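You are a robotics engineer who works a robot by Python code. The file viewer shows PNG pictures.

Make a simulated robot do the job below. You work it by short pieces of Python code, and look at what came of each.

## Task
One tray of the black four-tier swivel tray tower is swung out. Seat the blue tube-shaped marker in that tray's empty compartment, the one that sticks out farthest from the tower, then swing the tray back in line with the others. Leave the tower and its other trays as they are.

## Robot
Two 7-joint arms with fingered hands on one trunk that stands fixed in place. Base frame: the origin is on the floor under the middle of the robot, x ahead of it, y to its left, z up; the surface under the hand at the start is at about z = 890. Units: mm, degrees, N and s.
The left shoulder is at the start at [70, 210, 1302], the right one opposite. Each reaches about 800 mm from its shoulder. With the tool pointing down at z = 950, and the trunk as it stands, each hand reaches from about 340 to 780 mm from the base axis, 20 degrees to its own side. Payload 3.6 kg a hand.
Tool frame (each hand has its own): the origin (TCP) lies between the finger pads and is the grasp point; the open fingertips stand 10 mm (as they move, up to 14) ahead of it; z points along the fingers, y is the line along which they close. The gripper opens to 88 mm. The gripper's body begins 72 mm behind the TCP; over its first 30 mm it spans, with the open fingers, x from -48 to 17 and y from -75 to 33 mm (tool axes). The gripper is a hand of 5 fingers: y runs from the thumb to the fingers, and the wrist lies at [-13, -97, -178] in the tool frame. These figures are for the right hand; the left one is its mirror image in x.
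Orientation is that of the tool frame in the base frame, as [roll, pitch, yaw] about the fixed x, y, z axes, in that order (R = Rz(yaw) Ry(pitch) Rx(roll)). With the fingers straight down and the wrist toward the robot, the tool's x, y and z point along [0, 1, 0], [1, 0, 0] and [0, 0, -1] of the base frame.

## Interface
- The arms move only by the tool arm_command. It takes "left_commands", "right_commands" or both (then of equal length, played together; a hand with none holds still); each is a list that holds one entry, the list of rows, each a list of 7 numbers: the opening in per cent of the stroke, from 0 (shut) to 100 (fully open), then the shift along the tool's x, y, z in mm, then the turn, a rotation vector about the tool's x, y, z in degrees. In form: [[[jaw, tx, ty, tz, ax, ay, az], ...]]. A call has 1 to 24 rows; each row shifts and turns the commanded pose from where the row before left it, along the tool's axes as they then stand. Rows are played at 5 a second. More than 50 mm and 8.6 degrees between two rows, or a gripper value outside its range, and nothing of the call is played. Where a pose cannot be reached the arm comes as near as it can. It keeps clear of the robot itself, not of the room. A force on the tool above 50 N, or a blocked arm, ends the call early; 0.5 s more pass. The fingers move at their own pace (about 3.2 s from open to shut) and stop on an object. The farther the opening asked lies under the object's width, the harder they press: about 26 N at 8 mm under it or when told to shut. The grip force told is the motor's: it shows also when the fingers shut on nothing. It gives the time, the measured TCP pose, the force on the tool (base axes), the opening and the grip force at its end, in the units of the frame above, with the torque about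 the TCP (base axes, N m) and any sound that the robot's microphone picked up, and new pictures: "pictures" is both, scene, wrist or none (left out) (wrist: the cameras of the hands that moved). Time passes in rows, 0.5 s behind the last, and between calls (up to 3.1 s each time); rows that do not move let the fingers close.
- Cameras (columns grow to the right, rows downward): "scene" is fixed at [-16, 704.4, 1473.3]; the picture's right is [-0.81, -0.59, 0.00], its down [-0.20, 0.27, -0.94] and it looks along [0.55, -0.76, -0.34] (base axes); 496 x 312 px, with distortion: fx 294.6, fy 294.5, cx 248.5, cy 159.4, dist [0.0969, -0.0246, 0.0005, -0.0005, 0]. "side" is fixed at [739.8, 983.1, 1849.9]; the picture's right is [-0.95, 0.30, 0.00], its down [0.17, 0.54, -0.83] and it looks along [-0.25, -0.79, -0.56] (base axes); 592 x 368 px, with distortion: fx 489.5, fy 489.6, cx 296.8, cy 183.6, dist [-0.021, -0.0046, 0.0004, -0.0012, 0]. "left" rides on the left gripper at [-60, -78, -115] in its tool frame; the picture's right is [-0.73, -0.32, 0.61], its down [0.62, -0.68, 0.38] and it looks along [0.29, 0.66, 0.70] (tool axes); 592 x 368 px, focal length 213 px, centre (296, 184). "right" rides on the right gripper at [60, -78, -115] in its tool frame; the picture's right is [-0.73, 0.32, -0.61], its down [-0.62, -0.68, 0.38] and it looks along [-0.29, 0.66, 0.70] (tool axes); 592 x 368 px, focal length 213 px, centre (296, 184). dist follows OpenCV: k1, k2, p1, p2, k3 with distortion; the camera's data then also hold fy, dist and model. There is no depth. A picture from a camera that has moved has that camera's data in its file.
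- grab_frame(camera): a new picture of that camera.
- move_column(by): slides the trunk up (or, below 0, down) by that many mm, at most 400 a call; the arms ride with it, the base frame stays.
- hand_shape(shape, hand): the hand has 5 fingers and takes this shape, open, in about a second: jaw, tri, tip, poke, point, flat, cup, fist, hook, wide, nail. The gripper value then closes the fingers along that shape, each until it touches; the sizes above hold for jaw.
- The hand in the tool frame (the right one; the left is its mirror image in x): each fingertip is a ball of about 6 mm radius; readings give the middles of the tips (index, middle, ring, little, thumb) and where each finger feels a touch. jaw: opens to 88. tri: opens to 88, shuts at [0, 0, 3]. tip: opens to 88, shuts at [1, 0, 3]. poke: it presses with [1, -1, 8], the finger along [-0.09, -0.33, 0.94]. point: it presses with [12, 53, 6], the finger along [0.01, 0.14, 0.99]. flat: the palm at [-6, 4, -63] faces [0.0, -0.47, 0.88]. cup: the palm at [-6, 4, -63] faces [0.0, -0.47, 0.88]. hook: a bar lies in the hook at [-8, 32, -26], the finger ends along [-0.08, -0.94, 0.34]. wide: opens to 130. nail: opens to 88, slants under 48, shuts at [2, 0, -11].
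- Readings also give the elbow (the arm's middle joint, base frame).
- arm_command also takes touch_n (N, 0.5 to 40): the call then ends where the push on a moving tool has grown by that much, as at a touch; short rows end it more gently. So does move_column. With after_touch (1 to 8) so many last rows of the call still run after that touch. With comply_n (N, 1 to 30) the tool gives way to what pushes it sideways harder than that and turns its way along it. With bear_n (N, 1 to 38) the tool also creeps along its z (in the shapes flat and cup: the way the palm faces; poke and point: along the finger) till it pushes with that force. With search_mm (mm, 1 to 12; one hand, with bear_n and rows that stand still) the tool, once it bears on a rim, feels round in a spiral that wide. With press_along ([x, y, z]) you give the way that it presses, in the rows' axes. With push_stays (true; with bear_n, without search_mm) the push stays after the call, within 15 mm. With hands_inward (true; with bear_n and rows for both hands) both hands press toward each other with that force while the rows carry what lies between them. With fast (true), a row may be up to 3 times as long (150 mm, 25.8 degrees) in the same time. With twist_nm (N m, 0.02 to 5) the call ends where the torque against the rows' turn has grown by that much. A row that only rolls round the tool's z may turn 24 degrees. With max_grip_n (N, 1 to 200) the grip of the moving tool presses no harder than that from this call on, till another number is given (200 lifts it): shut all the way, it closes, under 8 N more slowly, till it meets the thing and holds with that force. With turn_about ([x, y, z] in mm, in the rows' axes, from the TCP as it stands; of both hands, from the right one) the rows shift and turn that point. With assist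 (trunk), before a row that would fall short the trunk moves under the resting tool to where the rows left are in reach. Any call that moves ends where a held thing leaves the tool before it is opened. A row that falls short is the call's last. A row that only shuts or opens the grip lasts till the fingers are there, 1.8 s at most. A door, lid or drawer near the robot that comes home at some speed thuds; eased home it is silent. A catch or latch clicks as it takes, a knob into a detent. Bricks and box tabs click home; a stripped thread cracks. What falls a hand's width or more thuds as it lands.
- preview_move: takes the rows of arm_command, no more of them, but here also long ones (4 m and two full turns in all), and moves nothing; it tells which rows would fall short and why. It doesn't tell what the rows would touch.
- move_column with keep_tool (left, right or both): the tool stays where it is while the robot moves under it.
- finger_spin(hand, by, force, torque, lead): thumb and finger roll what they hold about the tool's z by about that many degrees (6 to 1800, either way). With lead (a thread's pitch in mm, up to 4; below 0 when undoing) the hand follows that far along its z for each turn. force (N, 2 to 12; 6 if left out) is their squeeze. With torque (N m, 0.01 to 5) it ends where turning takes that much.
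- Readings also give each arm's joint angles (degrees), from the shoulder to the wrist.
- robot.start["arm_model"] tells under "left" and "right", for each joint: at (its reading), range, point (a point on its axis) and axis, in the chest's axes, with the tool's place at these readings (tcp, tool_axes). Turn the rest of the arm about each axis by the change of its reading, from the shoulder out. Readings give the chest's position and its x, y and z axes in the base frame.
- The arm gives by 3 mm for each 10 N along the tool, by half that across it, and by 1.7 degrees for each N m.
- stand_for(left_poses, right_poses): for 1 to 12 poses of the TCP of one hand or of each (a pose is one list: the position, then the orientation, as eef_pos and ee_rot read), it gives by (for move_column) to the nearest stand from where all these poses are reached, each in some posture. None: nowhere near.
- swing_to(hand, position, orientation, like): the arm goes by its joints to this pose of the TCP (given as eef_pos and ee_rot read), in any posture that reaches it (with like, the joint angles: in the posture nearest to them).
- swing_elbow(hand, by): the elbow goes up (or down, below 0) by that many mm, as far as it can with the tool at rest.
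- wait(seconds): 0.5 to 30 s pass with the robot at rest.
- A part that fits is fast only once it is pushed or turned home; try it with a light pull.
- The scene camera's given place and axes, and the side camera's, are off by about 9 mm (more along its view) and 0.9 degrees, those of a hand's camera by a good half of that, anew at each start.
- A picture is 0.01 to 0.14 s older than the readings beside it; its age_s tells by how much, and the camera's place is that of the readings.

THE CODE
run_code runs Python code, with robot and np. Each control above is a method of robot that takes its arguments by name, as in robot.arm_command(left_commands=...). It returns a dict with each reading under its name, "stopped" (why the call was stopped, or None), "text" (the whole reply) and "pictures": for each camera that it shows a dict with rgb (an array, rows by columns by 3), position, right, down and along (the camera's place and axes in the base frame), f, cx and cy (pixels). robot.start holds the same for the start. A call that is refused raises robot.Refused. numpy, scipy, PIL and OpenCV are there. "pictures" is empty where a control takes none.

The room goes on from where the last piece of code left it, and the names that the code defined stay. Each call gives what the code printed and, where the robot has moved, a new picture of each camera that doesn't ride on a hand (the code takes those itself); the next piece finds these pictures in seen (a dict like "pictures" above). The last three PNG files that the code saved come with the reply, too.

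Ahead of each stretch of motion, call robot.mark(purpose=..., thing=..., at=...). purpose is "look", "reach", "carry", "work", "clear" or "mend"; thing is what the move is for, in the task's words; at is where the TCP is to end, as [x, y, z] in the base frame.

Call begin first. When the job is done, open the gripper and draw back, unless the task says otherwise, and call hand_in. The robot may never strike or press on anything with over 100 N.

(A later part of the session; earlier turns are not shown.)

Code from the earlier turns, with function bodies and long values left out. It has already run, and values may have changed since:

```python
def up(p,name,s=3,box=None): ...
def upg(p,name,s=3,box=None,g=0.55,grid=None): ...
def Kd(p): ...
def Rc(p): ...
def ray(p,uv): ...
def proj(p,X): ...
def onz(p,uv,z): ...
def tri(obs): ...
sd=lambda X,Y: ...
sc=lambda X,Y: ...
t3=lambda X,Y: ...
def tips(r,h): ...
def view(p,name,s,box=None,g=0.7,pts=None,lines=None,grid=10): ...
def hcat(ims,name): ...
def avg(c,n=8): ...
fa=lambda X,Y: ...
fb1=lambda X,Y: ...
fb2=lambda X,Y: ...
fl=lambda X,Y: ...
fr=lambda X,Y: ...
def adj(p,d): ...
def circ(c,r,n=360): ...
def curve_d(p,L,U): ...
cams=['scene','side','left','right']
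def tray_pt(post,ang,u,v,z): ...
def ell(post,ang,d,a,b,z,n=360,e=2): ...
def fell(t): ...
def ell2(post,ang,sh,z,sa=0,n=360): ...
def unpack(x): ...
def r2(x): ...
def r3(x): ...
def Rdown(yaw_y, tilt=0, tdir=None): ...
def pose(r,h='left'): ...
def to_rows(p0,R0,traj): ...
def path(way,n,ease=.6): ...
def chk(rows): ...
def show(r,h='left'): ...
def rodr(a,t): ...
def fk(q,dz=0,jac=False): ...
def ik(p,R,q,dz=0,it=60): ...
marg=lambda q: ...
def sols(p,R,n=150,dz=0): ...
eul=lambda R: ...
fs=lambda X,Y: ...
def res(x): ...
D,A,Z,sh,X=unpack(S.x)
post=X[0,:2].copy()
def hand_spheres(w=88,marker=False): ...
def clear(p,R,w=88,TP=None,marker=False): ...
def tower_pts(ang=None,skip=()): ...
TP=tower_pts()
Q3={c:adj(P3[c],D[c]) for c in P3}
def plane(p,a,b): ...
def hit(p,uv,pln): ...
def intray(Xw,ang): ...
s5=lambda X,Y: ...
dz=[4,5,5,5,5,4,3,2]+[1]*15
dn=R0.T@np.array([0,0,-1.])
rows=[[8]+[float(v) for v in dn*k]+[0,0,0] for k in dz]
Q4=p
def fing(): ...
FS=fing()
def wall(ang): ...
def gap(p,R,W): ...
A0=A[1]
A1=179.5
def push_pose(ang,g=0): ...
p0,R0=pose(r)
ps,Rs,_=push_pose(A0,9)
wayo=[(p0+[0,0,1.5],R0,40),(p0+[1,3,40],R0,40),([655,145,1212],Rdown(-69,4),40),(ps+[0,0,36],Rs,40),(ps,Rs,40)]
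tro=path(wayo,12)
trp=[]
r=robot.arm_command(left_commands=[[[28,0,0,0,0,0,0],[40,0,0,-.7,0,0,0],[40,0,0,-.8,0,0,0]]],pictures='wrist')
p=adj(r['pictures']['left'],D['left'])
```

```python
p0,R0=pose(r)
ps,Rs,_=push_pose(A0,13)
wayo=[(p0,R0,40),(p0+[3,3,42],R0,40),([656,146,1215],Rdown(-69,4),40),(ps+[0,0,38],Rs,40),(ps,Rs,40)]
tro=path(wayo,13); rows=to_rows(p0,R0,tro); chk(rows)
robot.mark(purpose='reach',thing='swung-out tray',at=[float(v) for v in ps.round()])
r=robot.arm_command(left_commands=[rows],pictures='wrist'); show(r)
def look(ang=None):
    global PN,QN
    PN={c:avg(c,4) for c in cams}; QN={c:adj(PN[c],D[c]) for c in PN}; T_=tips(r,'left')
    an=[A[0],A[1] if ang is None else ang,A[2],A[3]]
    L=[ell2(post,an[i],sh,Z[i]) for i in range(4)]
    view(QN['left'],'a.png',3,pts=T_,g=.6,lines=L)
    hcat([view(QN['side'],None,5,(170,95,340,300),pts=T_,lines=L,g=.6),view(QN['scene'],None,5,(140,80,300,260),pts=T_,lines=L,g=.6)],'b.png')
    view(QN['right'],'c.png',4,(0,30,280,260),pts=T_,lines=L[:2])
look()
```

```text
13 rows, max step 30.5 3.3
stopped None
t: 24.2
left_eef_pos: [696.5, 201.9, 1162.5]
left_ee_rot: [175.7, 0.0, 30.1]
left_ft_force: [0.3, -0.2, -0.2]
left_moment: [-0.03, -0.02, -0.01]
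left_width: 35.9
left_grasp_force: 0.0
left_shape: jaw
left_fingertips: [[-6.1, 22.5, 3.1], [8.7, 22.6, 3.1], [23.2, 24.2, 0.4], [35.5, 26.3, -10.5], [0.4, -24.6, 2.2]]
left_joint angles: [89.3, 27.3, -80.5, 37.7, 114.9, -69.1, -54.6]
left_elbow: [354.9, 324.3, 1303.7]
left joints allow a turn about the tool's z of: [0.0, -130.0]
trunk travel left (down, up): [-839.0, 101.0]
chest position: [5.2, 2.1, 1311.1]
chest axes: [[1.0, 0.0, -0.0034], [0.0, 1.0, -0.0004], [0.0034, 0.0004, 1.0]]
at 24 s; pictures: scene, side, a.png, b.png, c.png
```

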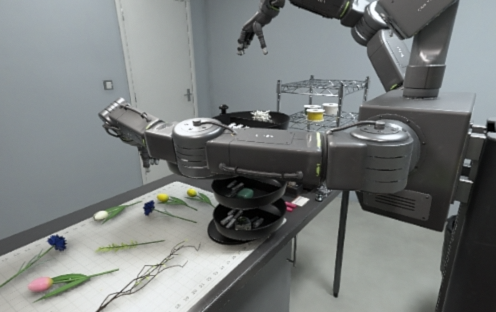

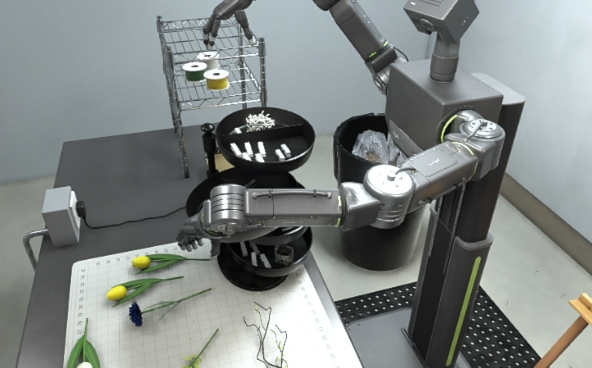

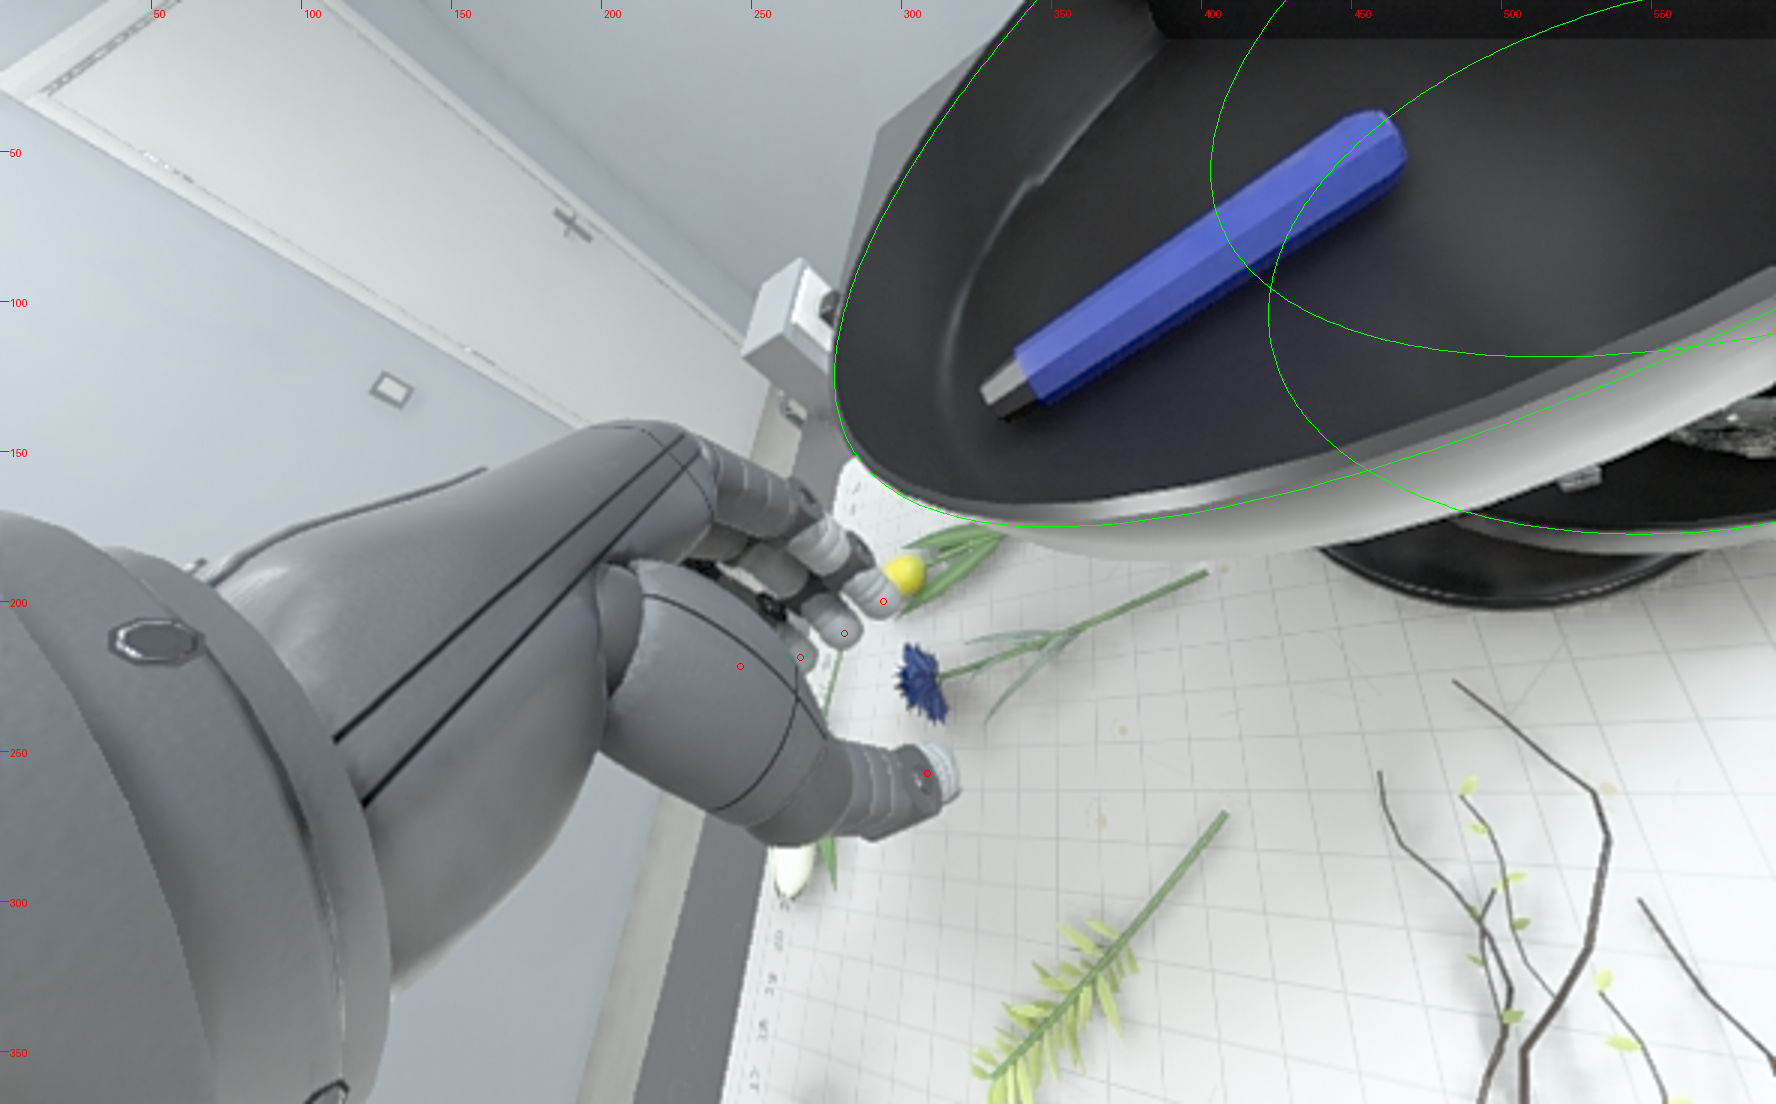

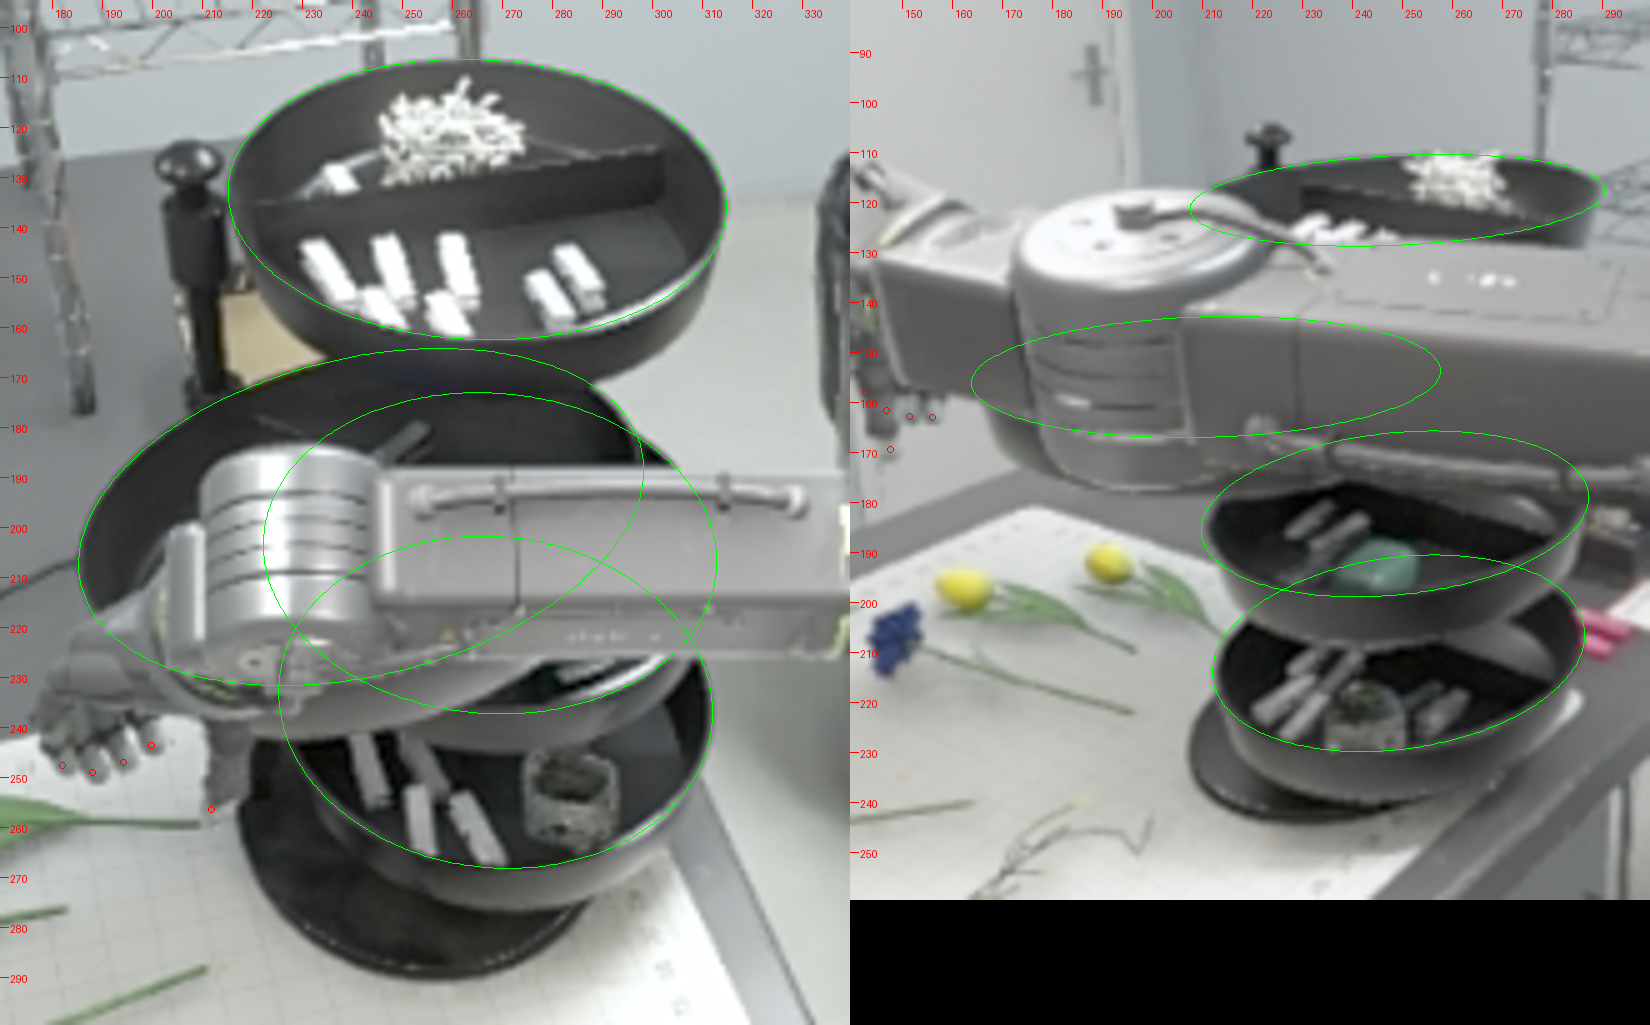

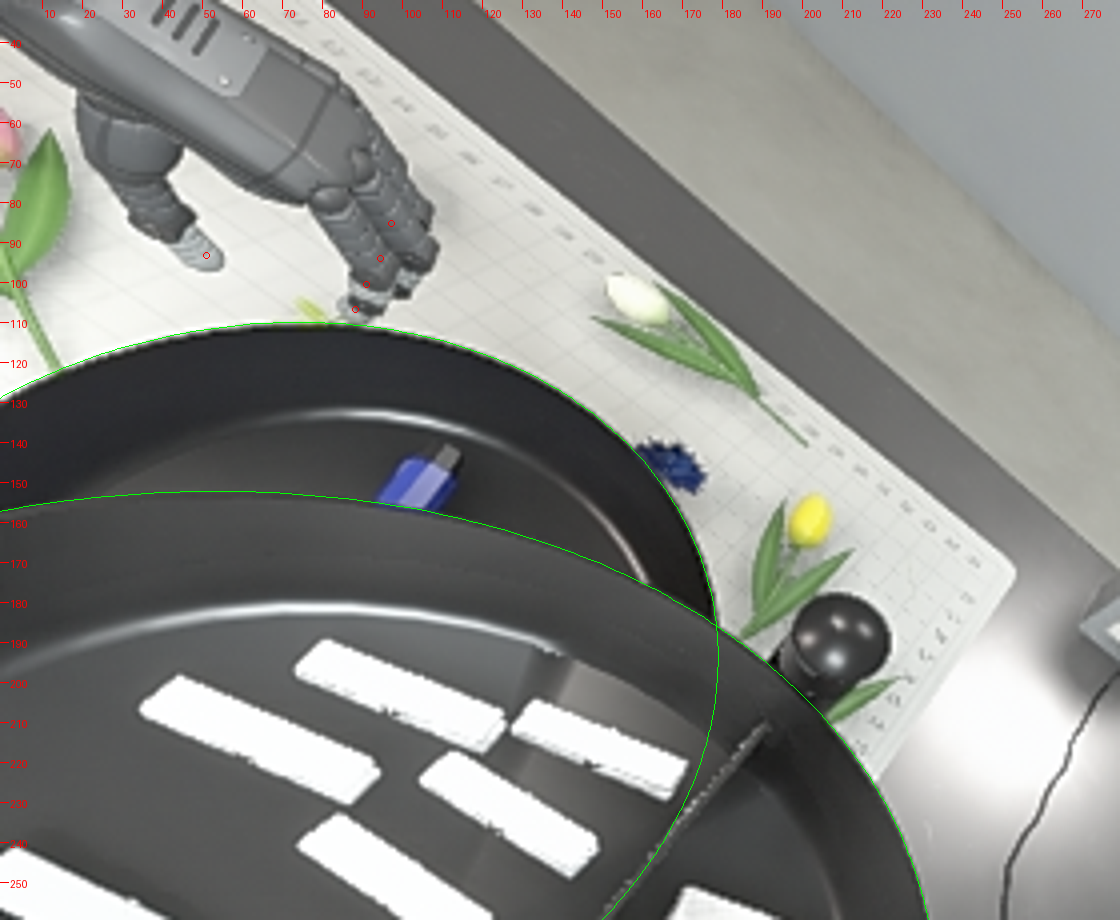

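```python
p0,R0=pose(r)
trp=[push_pose(A0+k,g)[:2]+(40,) for k,g in [(0,10),(0.2,6.5),(0.6,3.5),(1.2,1.2),(2,0),(3.1,0),(4.3,0),(5.5,0),(6.7,0),(7.9,0),(9,0)]]
rows=to_rows(p0,R0,trp); chk(rows)
robot.mark(purpose='work',thing='swung-out tray',at=[504,138,1156])
r=robot.arm_command(left_commands=[rows],touch_n=6,pictures='wrist'); show(r)
look(A0+9)
```

```text
11 rows, max step 5.6 0.6
stopped None
t: 27.5
left_eef_pos: [651.8, 195.4, 1162.9]
left_ee_rot: [173.1, 0.0, 27.1]
left_ft_force: [-0.3, 0.0, -0.5]
left_moment: [-0.01, -0.01, 0.0]
left_width: 36.3
left_grasp_force: 0.0
left_shape: jaw
left_fingertips: [[-6.2, 24.2, 2.8], [8.7, 22.6, 3.1], [23.2, 24.2, 0.4], [35.5, 26.3, -10.5], [0.4, -24.6, 2.2]]
left_joint angles: [86.4, 39.7, -79.0, 61.9, 114.0, -63.8, -47.0]
left_elbow: [322.8, 381.1, 1292.2]
left joints allow a turn about the tool's z of: [20.0, -140.0]
trunk travel left (down, up): [-839.0, 101.0]
chest position: [4.9, 2.3, 1311.1]
chest axes: [[1.0, 0.0, -0.0032], [0.0, 1.0, -0.0006], [0.0032, 0.0006, 1.0]]
at 28 s; pictures: scene, side, a.png, b.png, c.png
```

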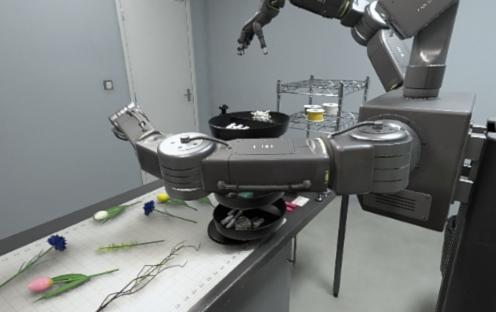

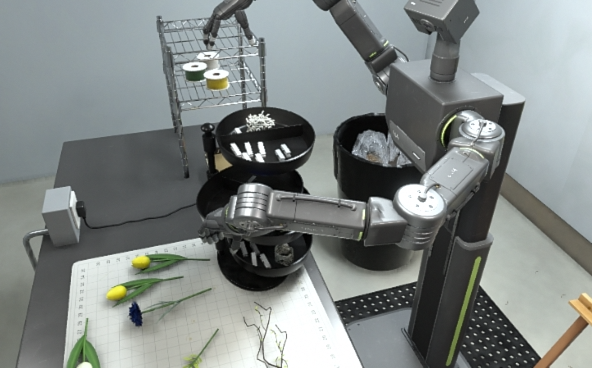

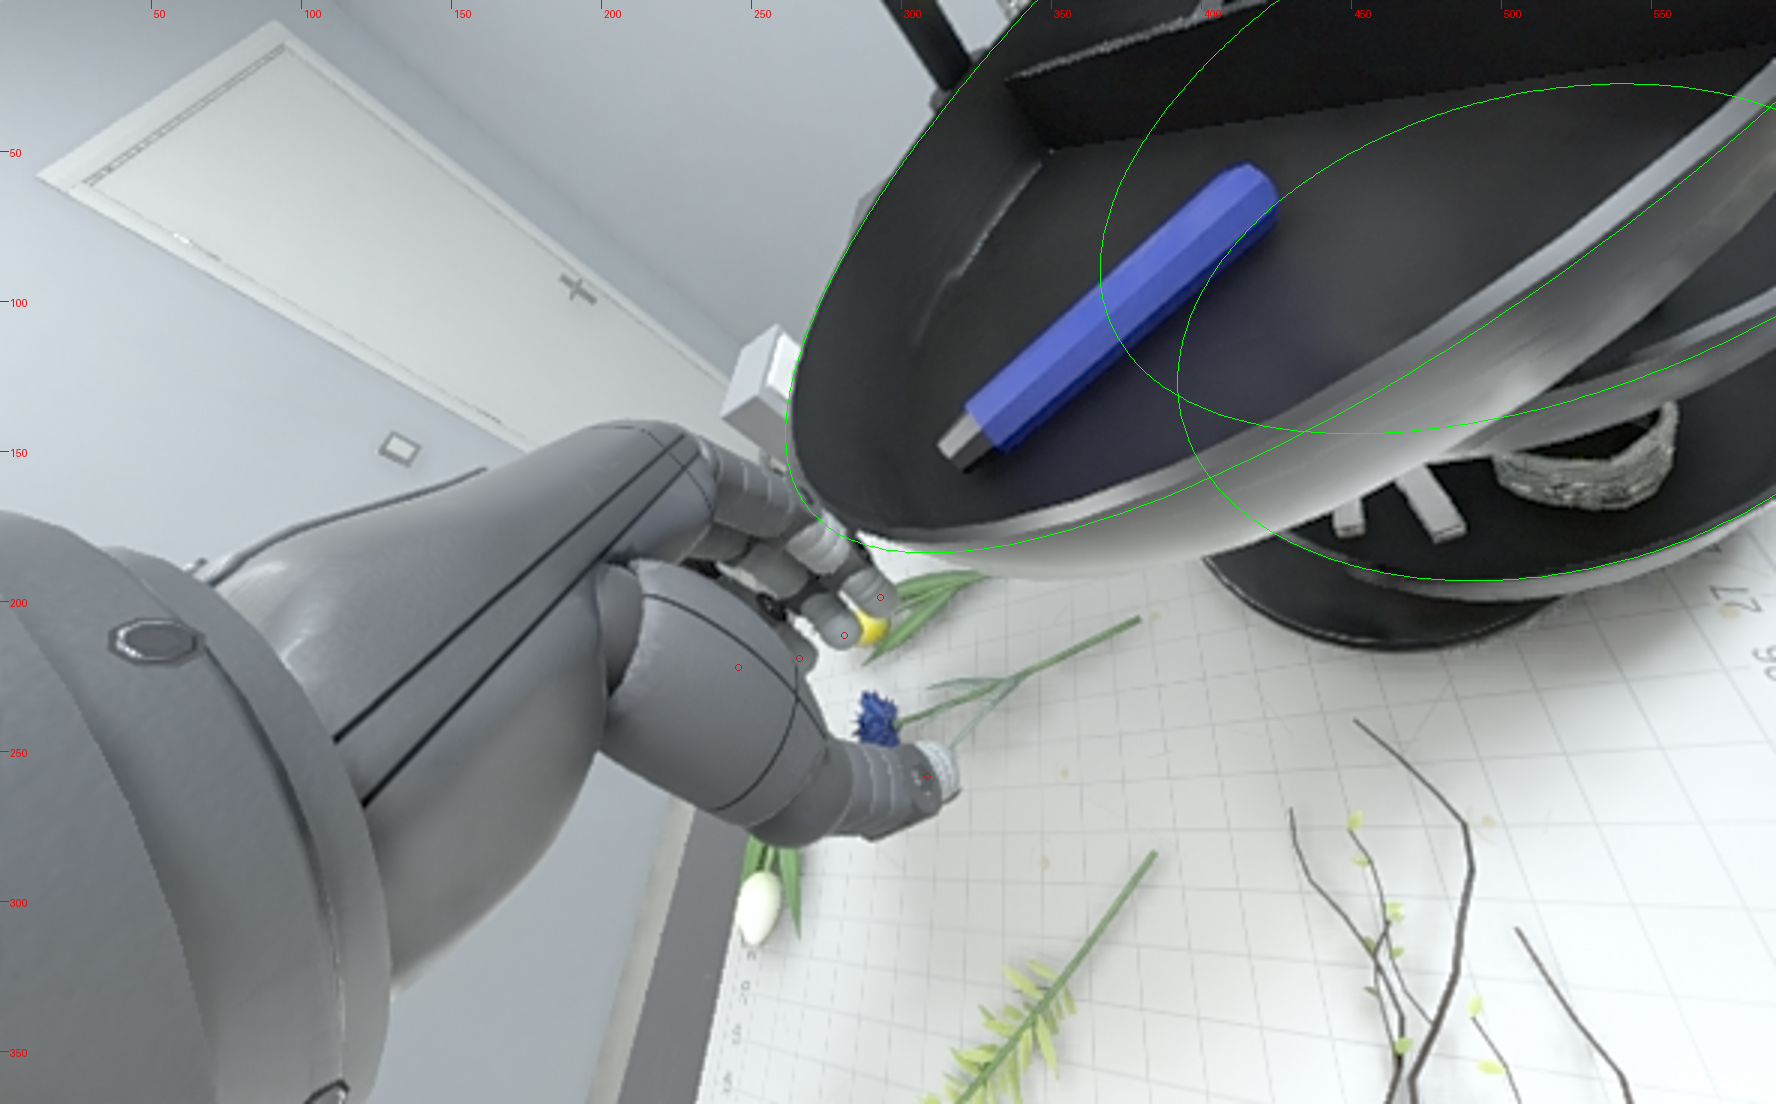

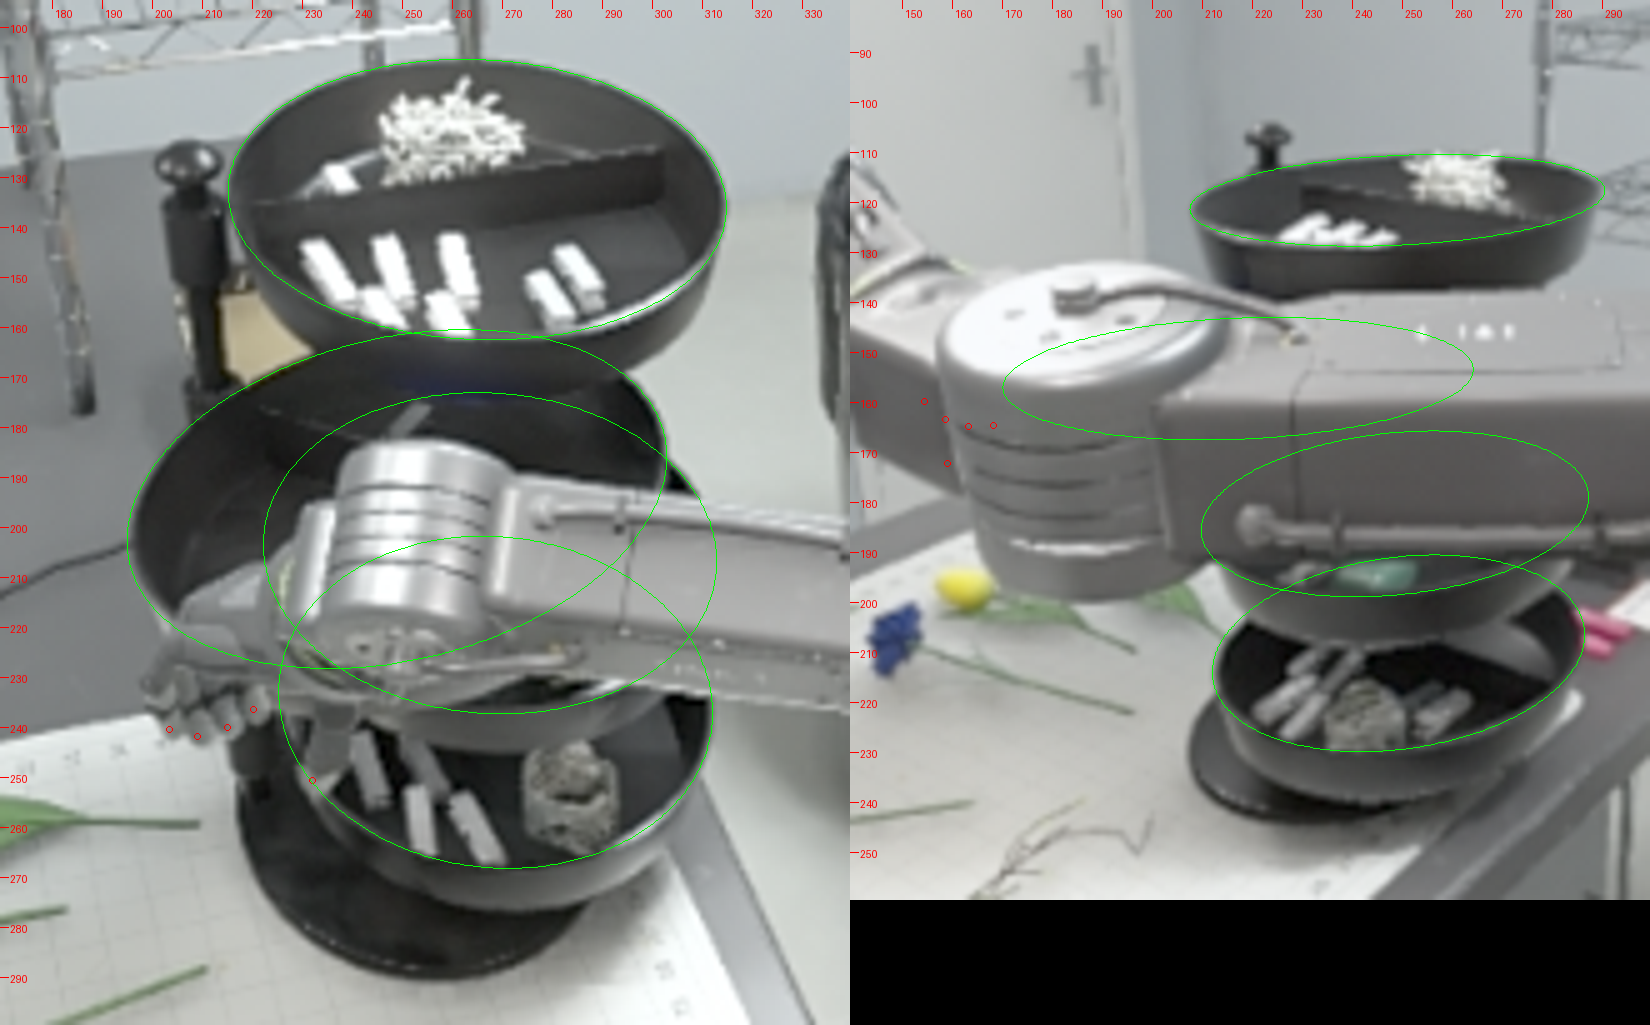

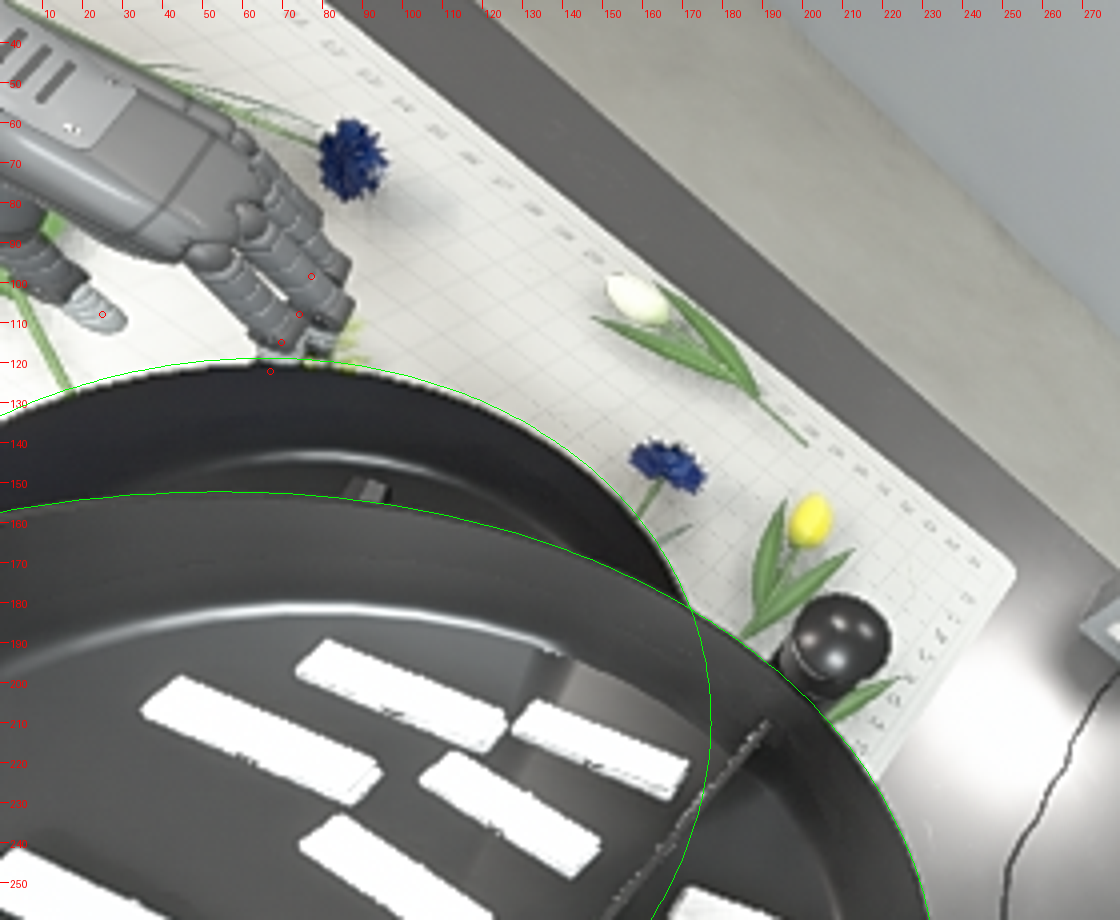

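```python
p0,R0=pose(r)
n=20;t=np.arange(1,n+1)/n;t=t-.6*np.sin(2*np.pi*t)/(2*np.pi)
trp=[push_pose(a_)[:2]+(40,) for a_ in A0+9+(173-A0-9)*t]
rows=to_rows(p0,R0,trp); chk(rows)
pv=robot.preview_move(left_commands=[rows])['text'];print(pv);assert 'every row' in pv
r=robot.arm_command(left_commands=[rows],pictures='wrist'); show(r); print(trp[-1][0])
look(173)
```

```text
20 rows, max step 11.2 1.5
every row is in reach
left fingertips at the last pose, as now bent (base frame): [[522.0, 129.0, 1163.0], [536.0, 133.0, 1163.0], [549.0, 137.0, 1166.0], [561.0, 142.0, 1176.0], [516.0, 174.0, 1146.0]]
stopped None
t: 31.9
left_eef_pos: [520.9, 152.8, 1158.4]
left_ee_rot: [158.3, 0.2, 13.9]
left_ft_force: [0.5, 0.1, 0.2]
left_moment: [0.0, -0.04, 0.02]
left_width: 36.3
left_grasp_force: 0.0
left_shape: jaw
left_fingertips: [[-6.2, 24.2, 2.8], [8.7, 22.6, 3.1], [23.2, 24.2, 0.4], [35.5, 26.3, -10.5], [0.4, -24.6, 2.2]]
left_joint angles: [72.6, 59.4, -71.2, 98.6, 124.7, -51.7, -52.3]
left_elbow: [245.8, 460.5, 1257.3]
left joints allow a turn about the tool's z of: [40.0, -200.0]
trunk travel left (down, up): [-839.0, 101.0]
chest position: [3.2, 0.6, 1313.2]
chest axes: [[1.0, 0.0, -0.0028], [0.0, 1.0, -0.0008], [0.0028, 0.0008, 1.0]]
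[ 521.81  152.98 1156.85]
at 32 s; pictures: scene, side, a.png, b.png, c.png
```

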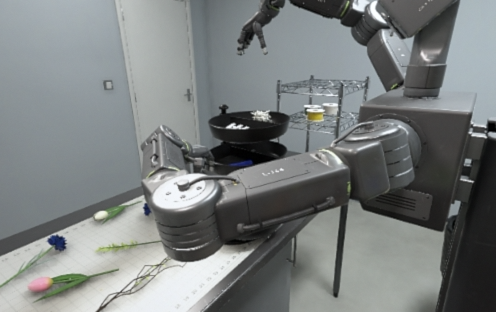

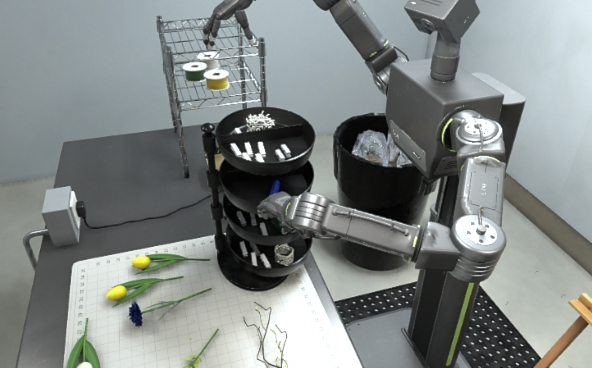

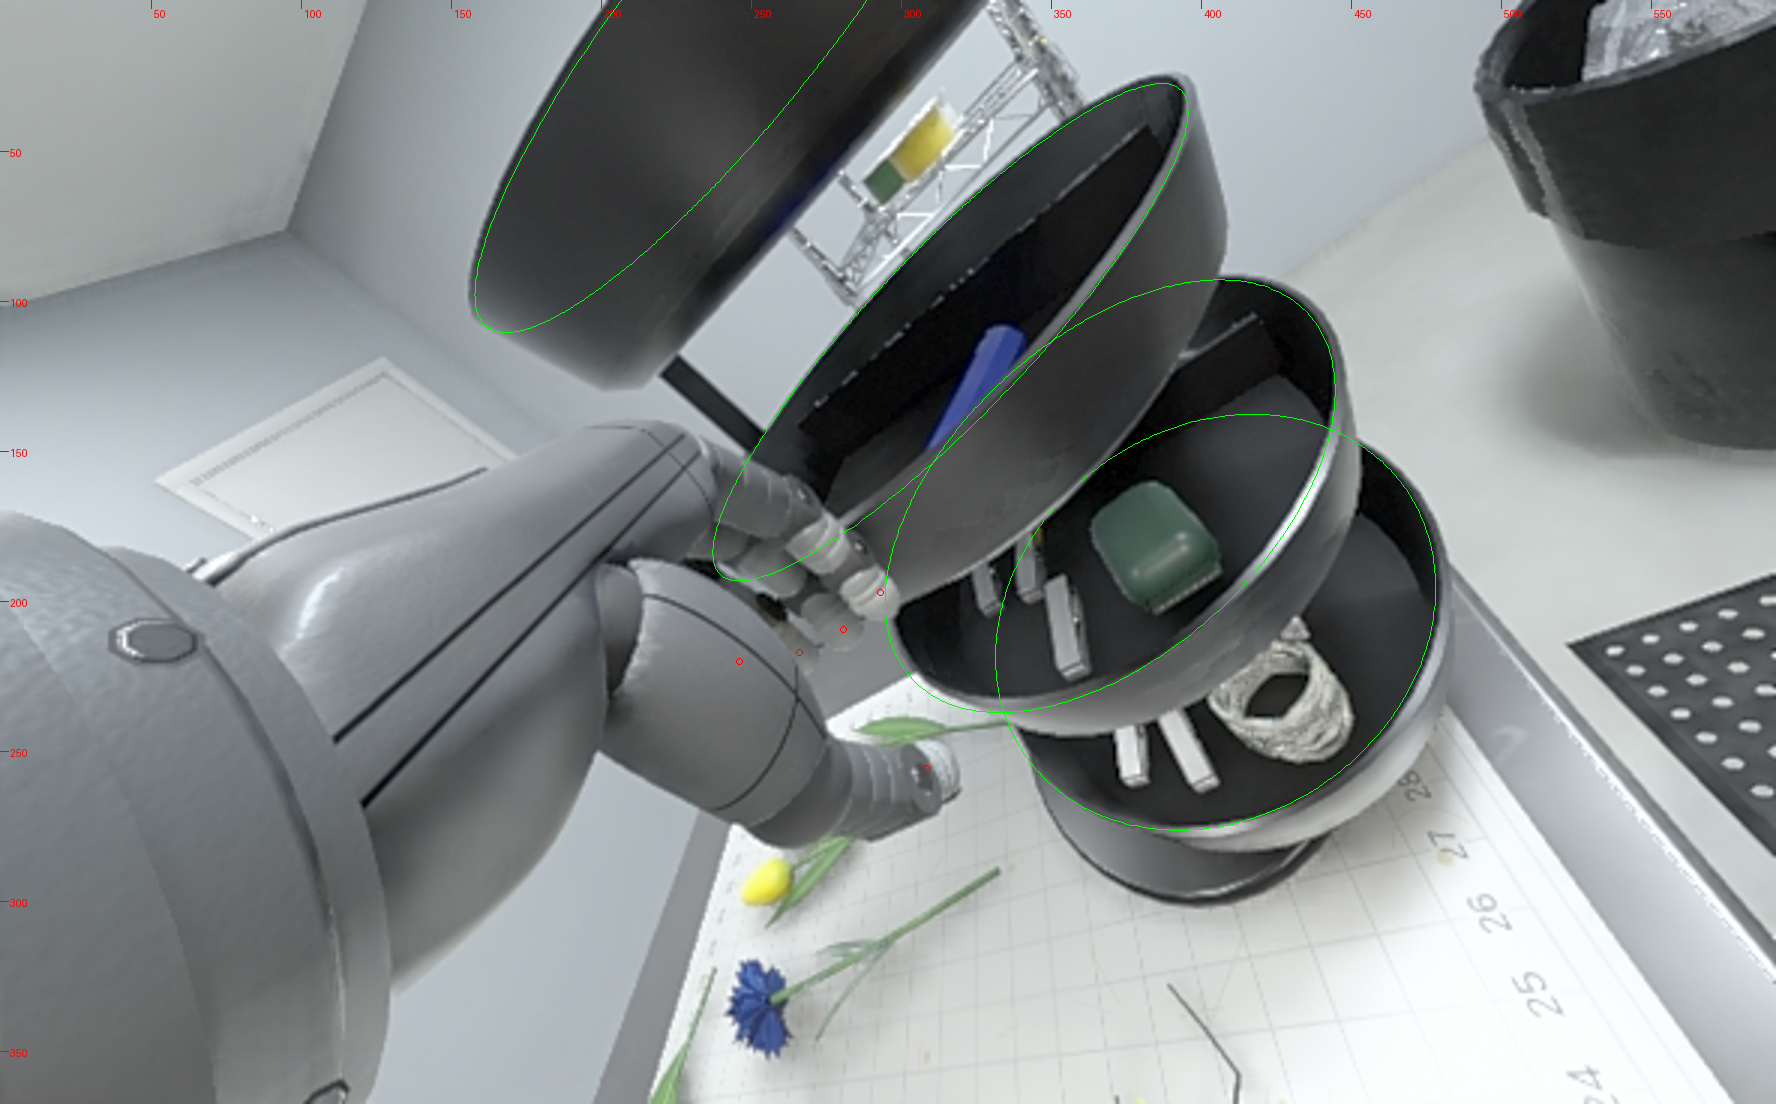

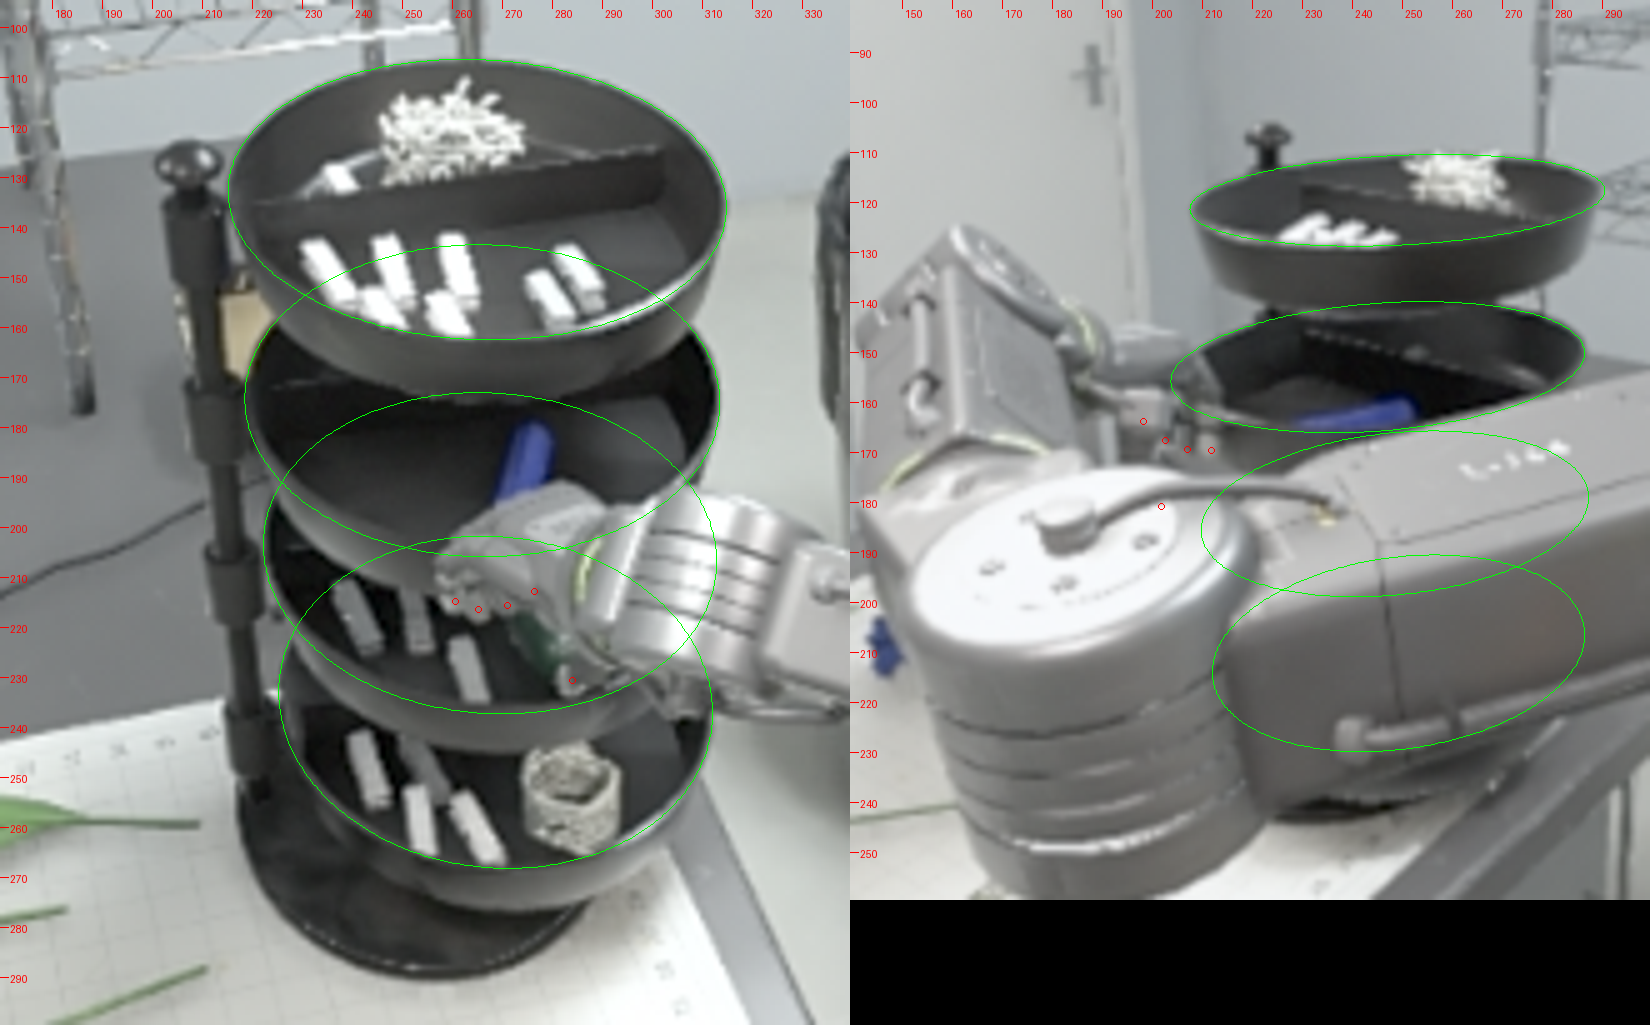

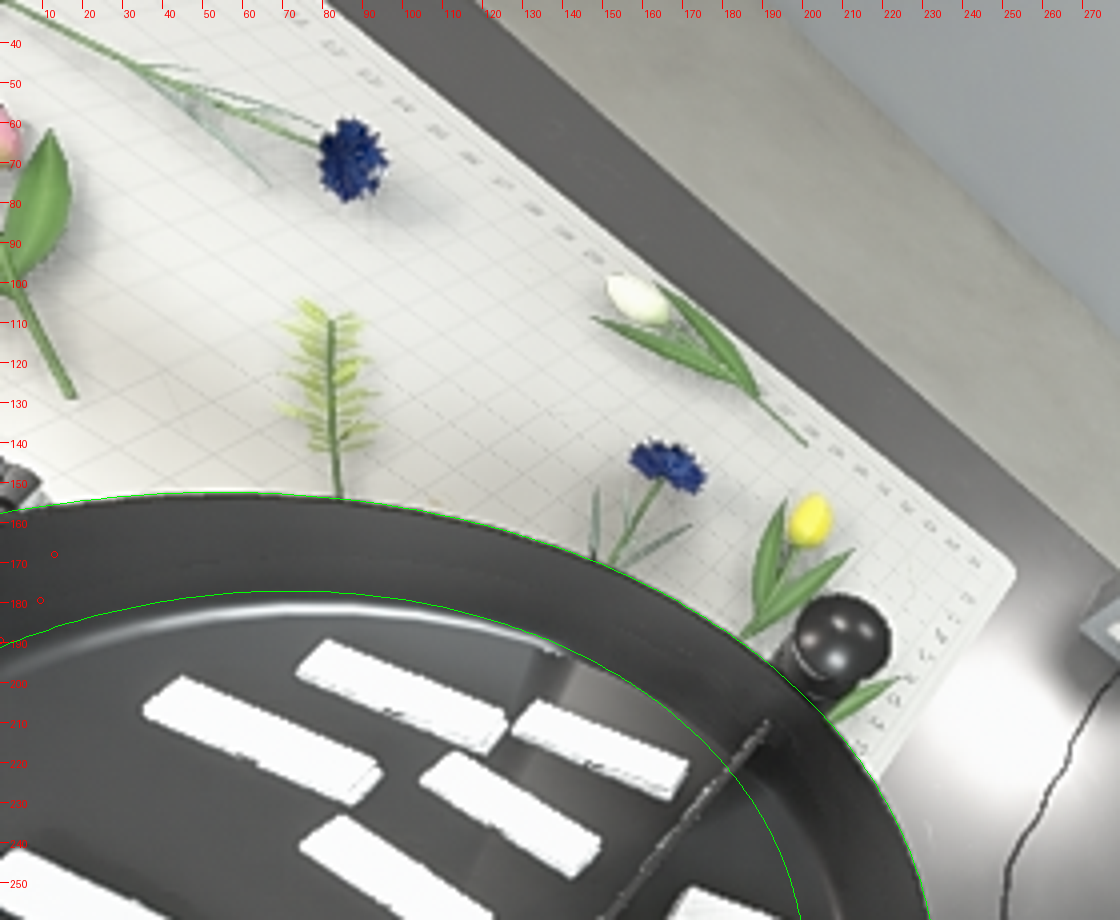

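```python
P5=dict(PN);Q5=dict(QN)
view(Q5['left'],'a.png',4,(140,0,500,310),g=.55,grid=20)
view(Q5['side'],'b.png',7,(170,95,330,300),g=.5)
view(Q5['scene'],'c.png',8,(155,95,300,180),g=.5)
```

```text
at 32 s; pictures: a.png, b.png, c.png
```

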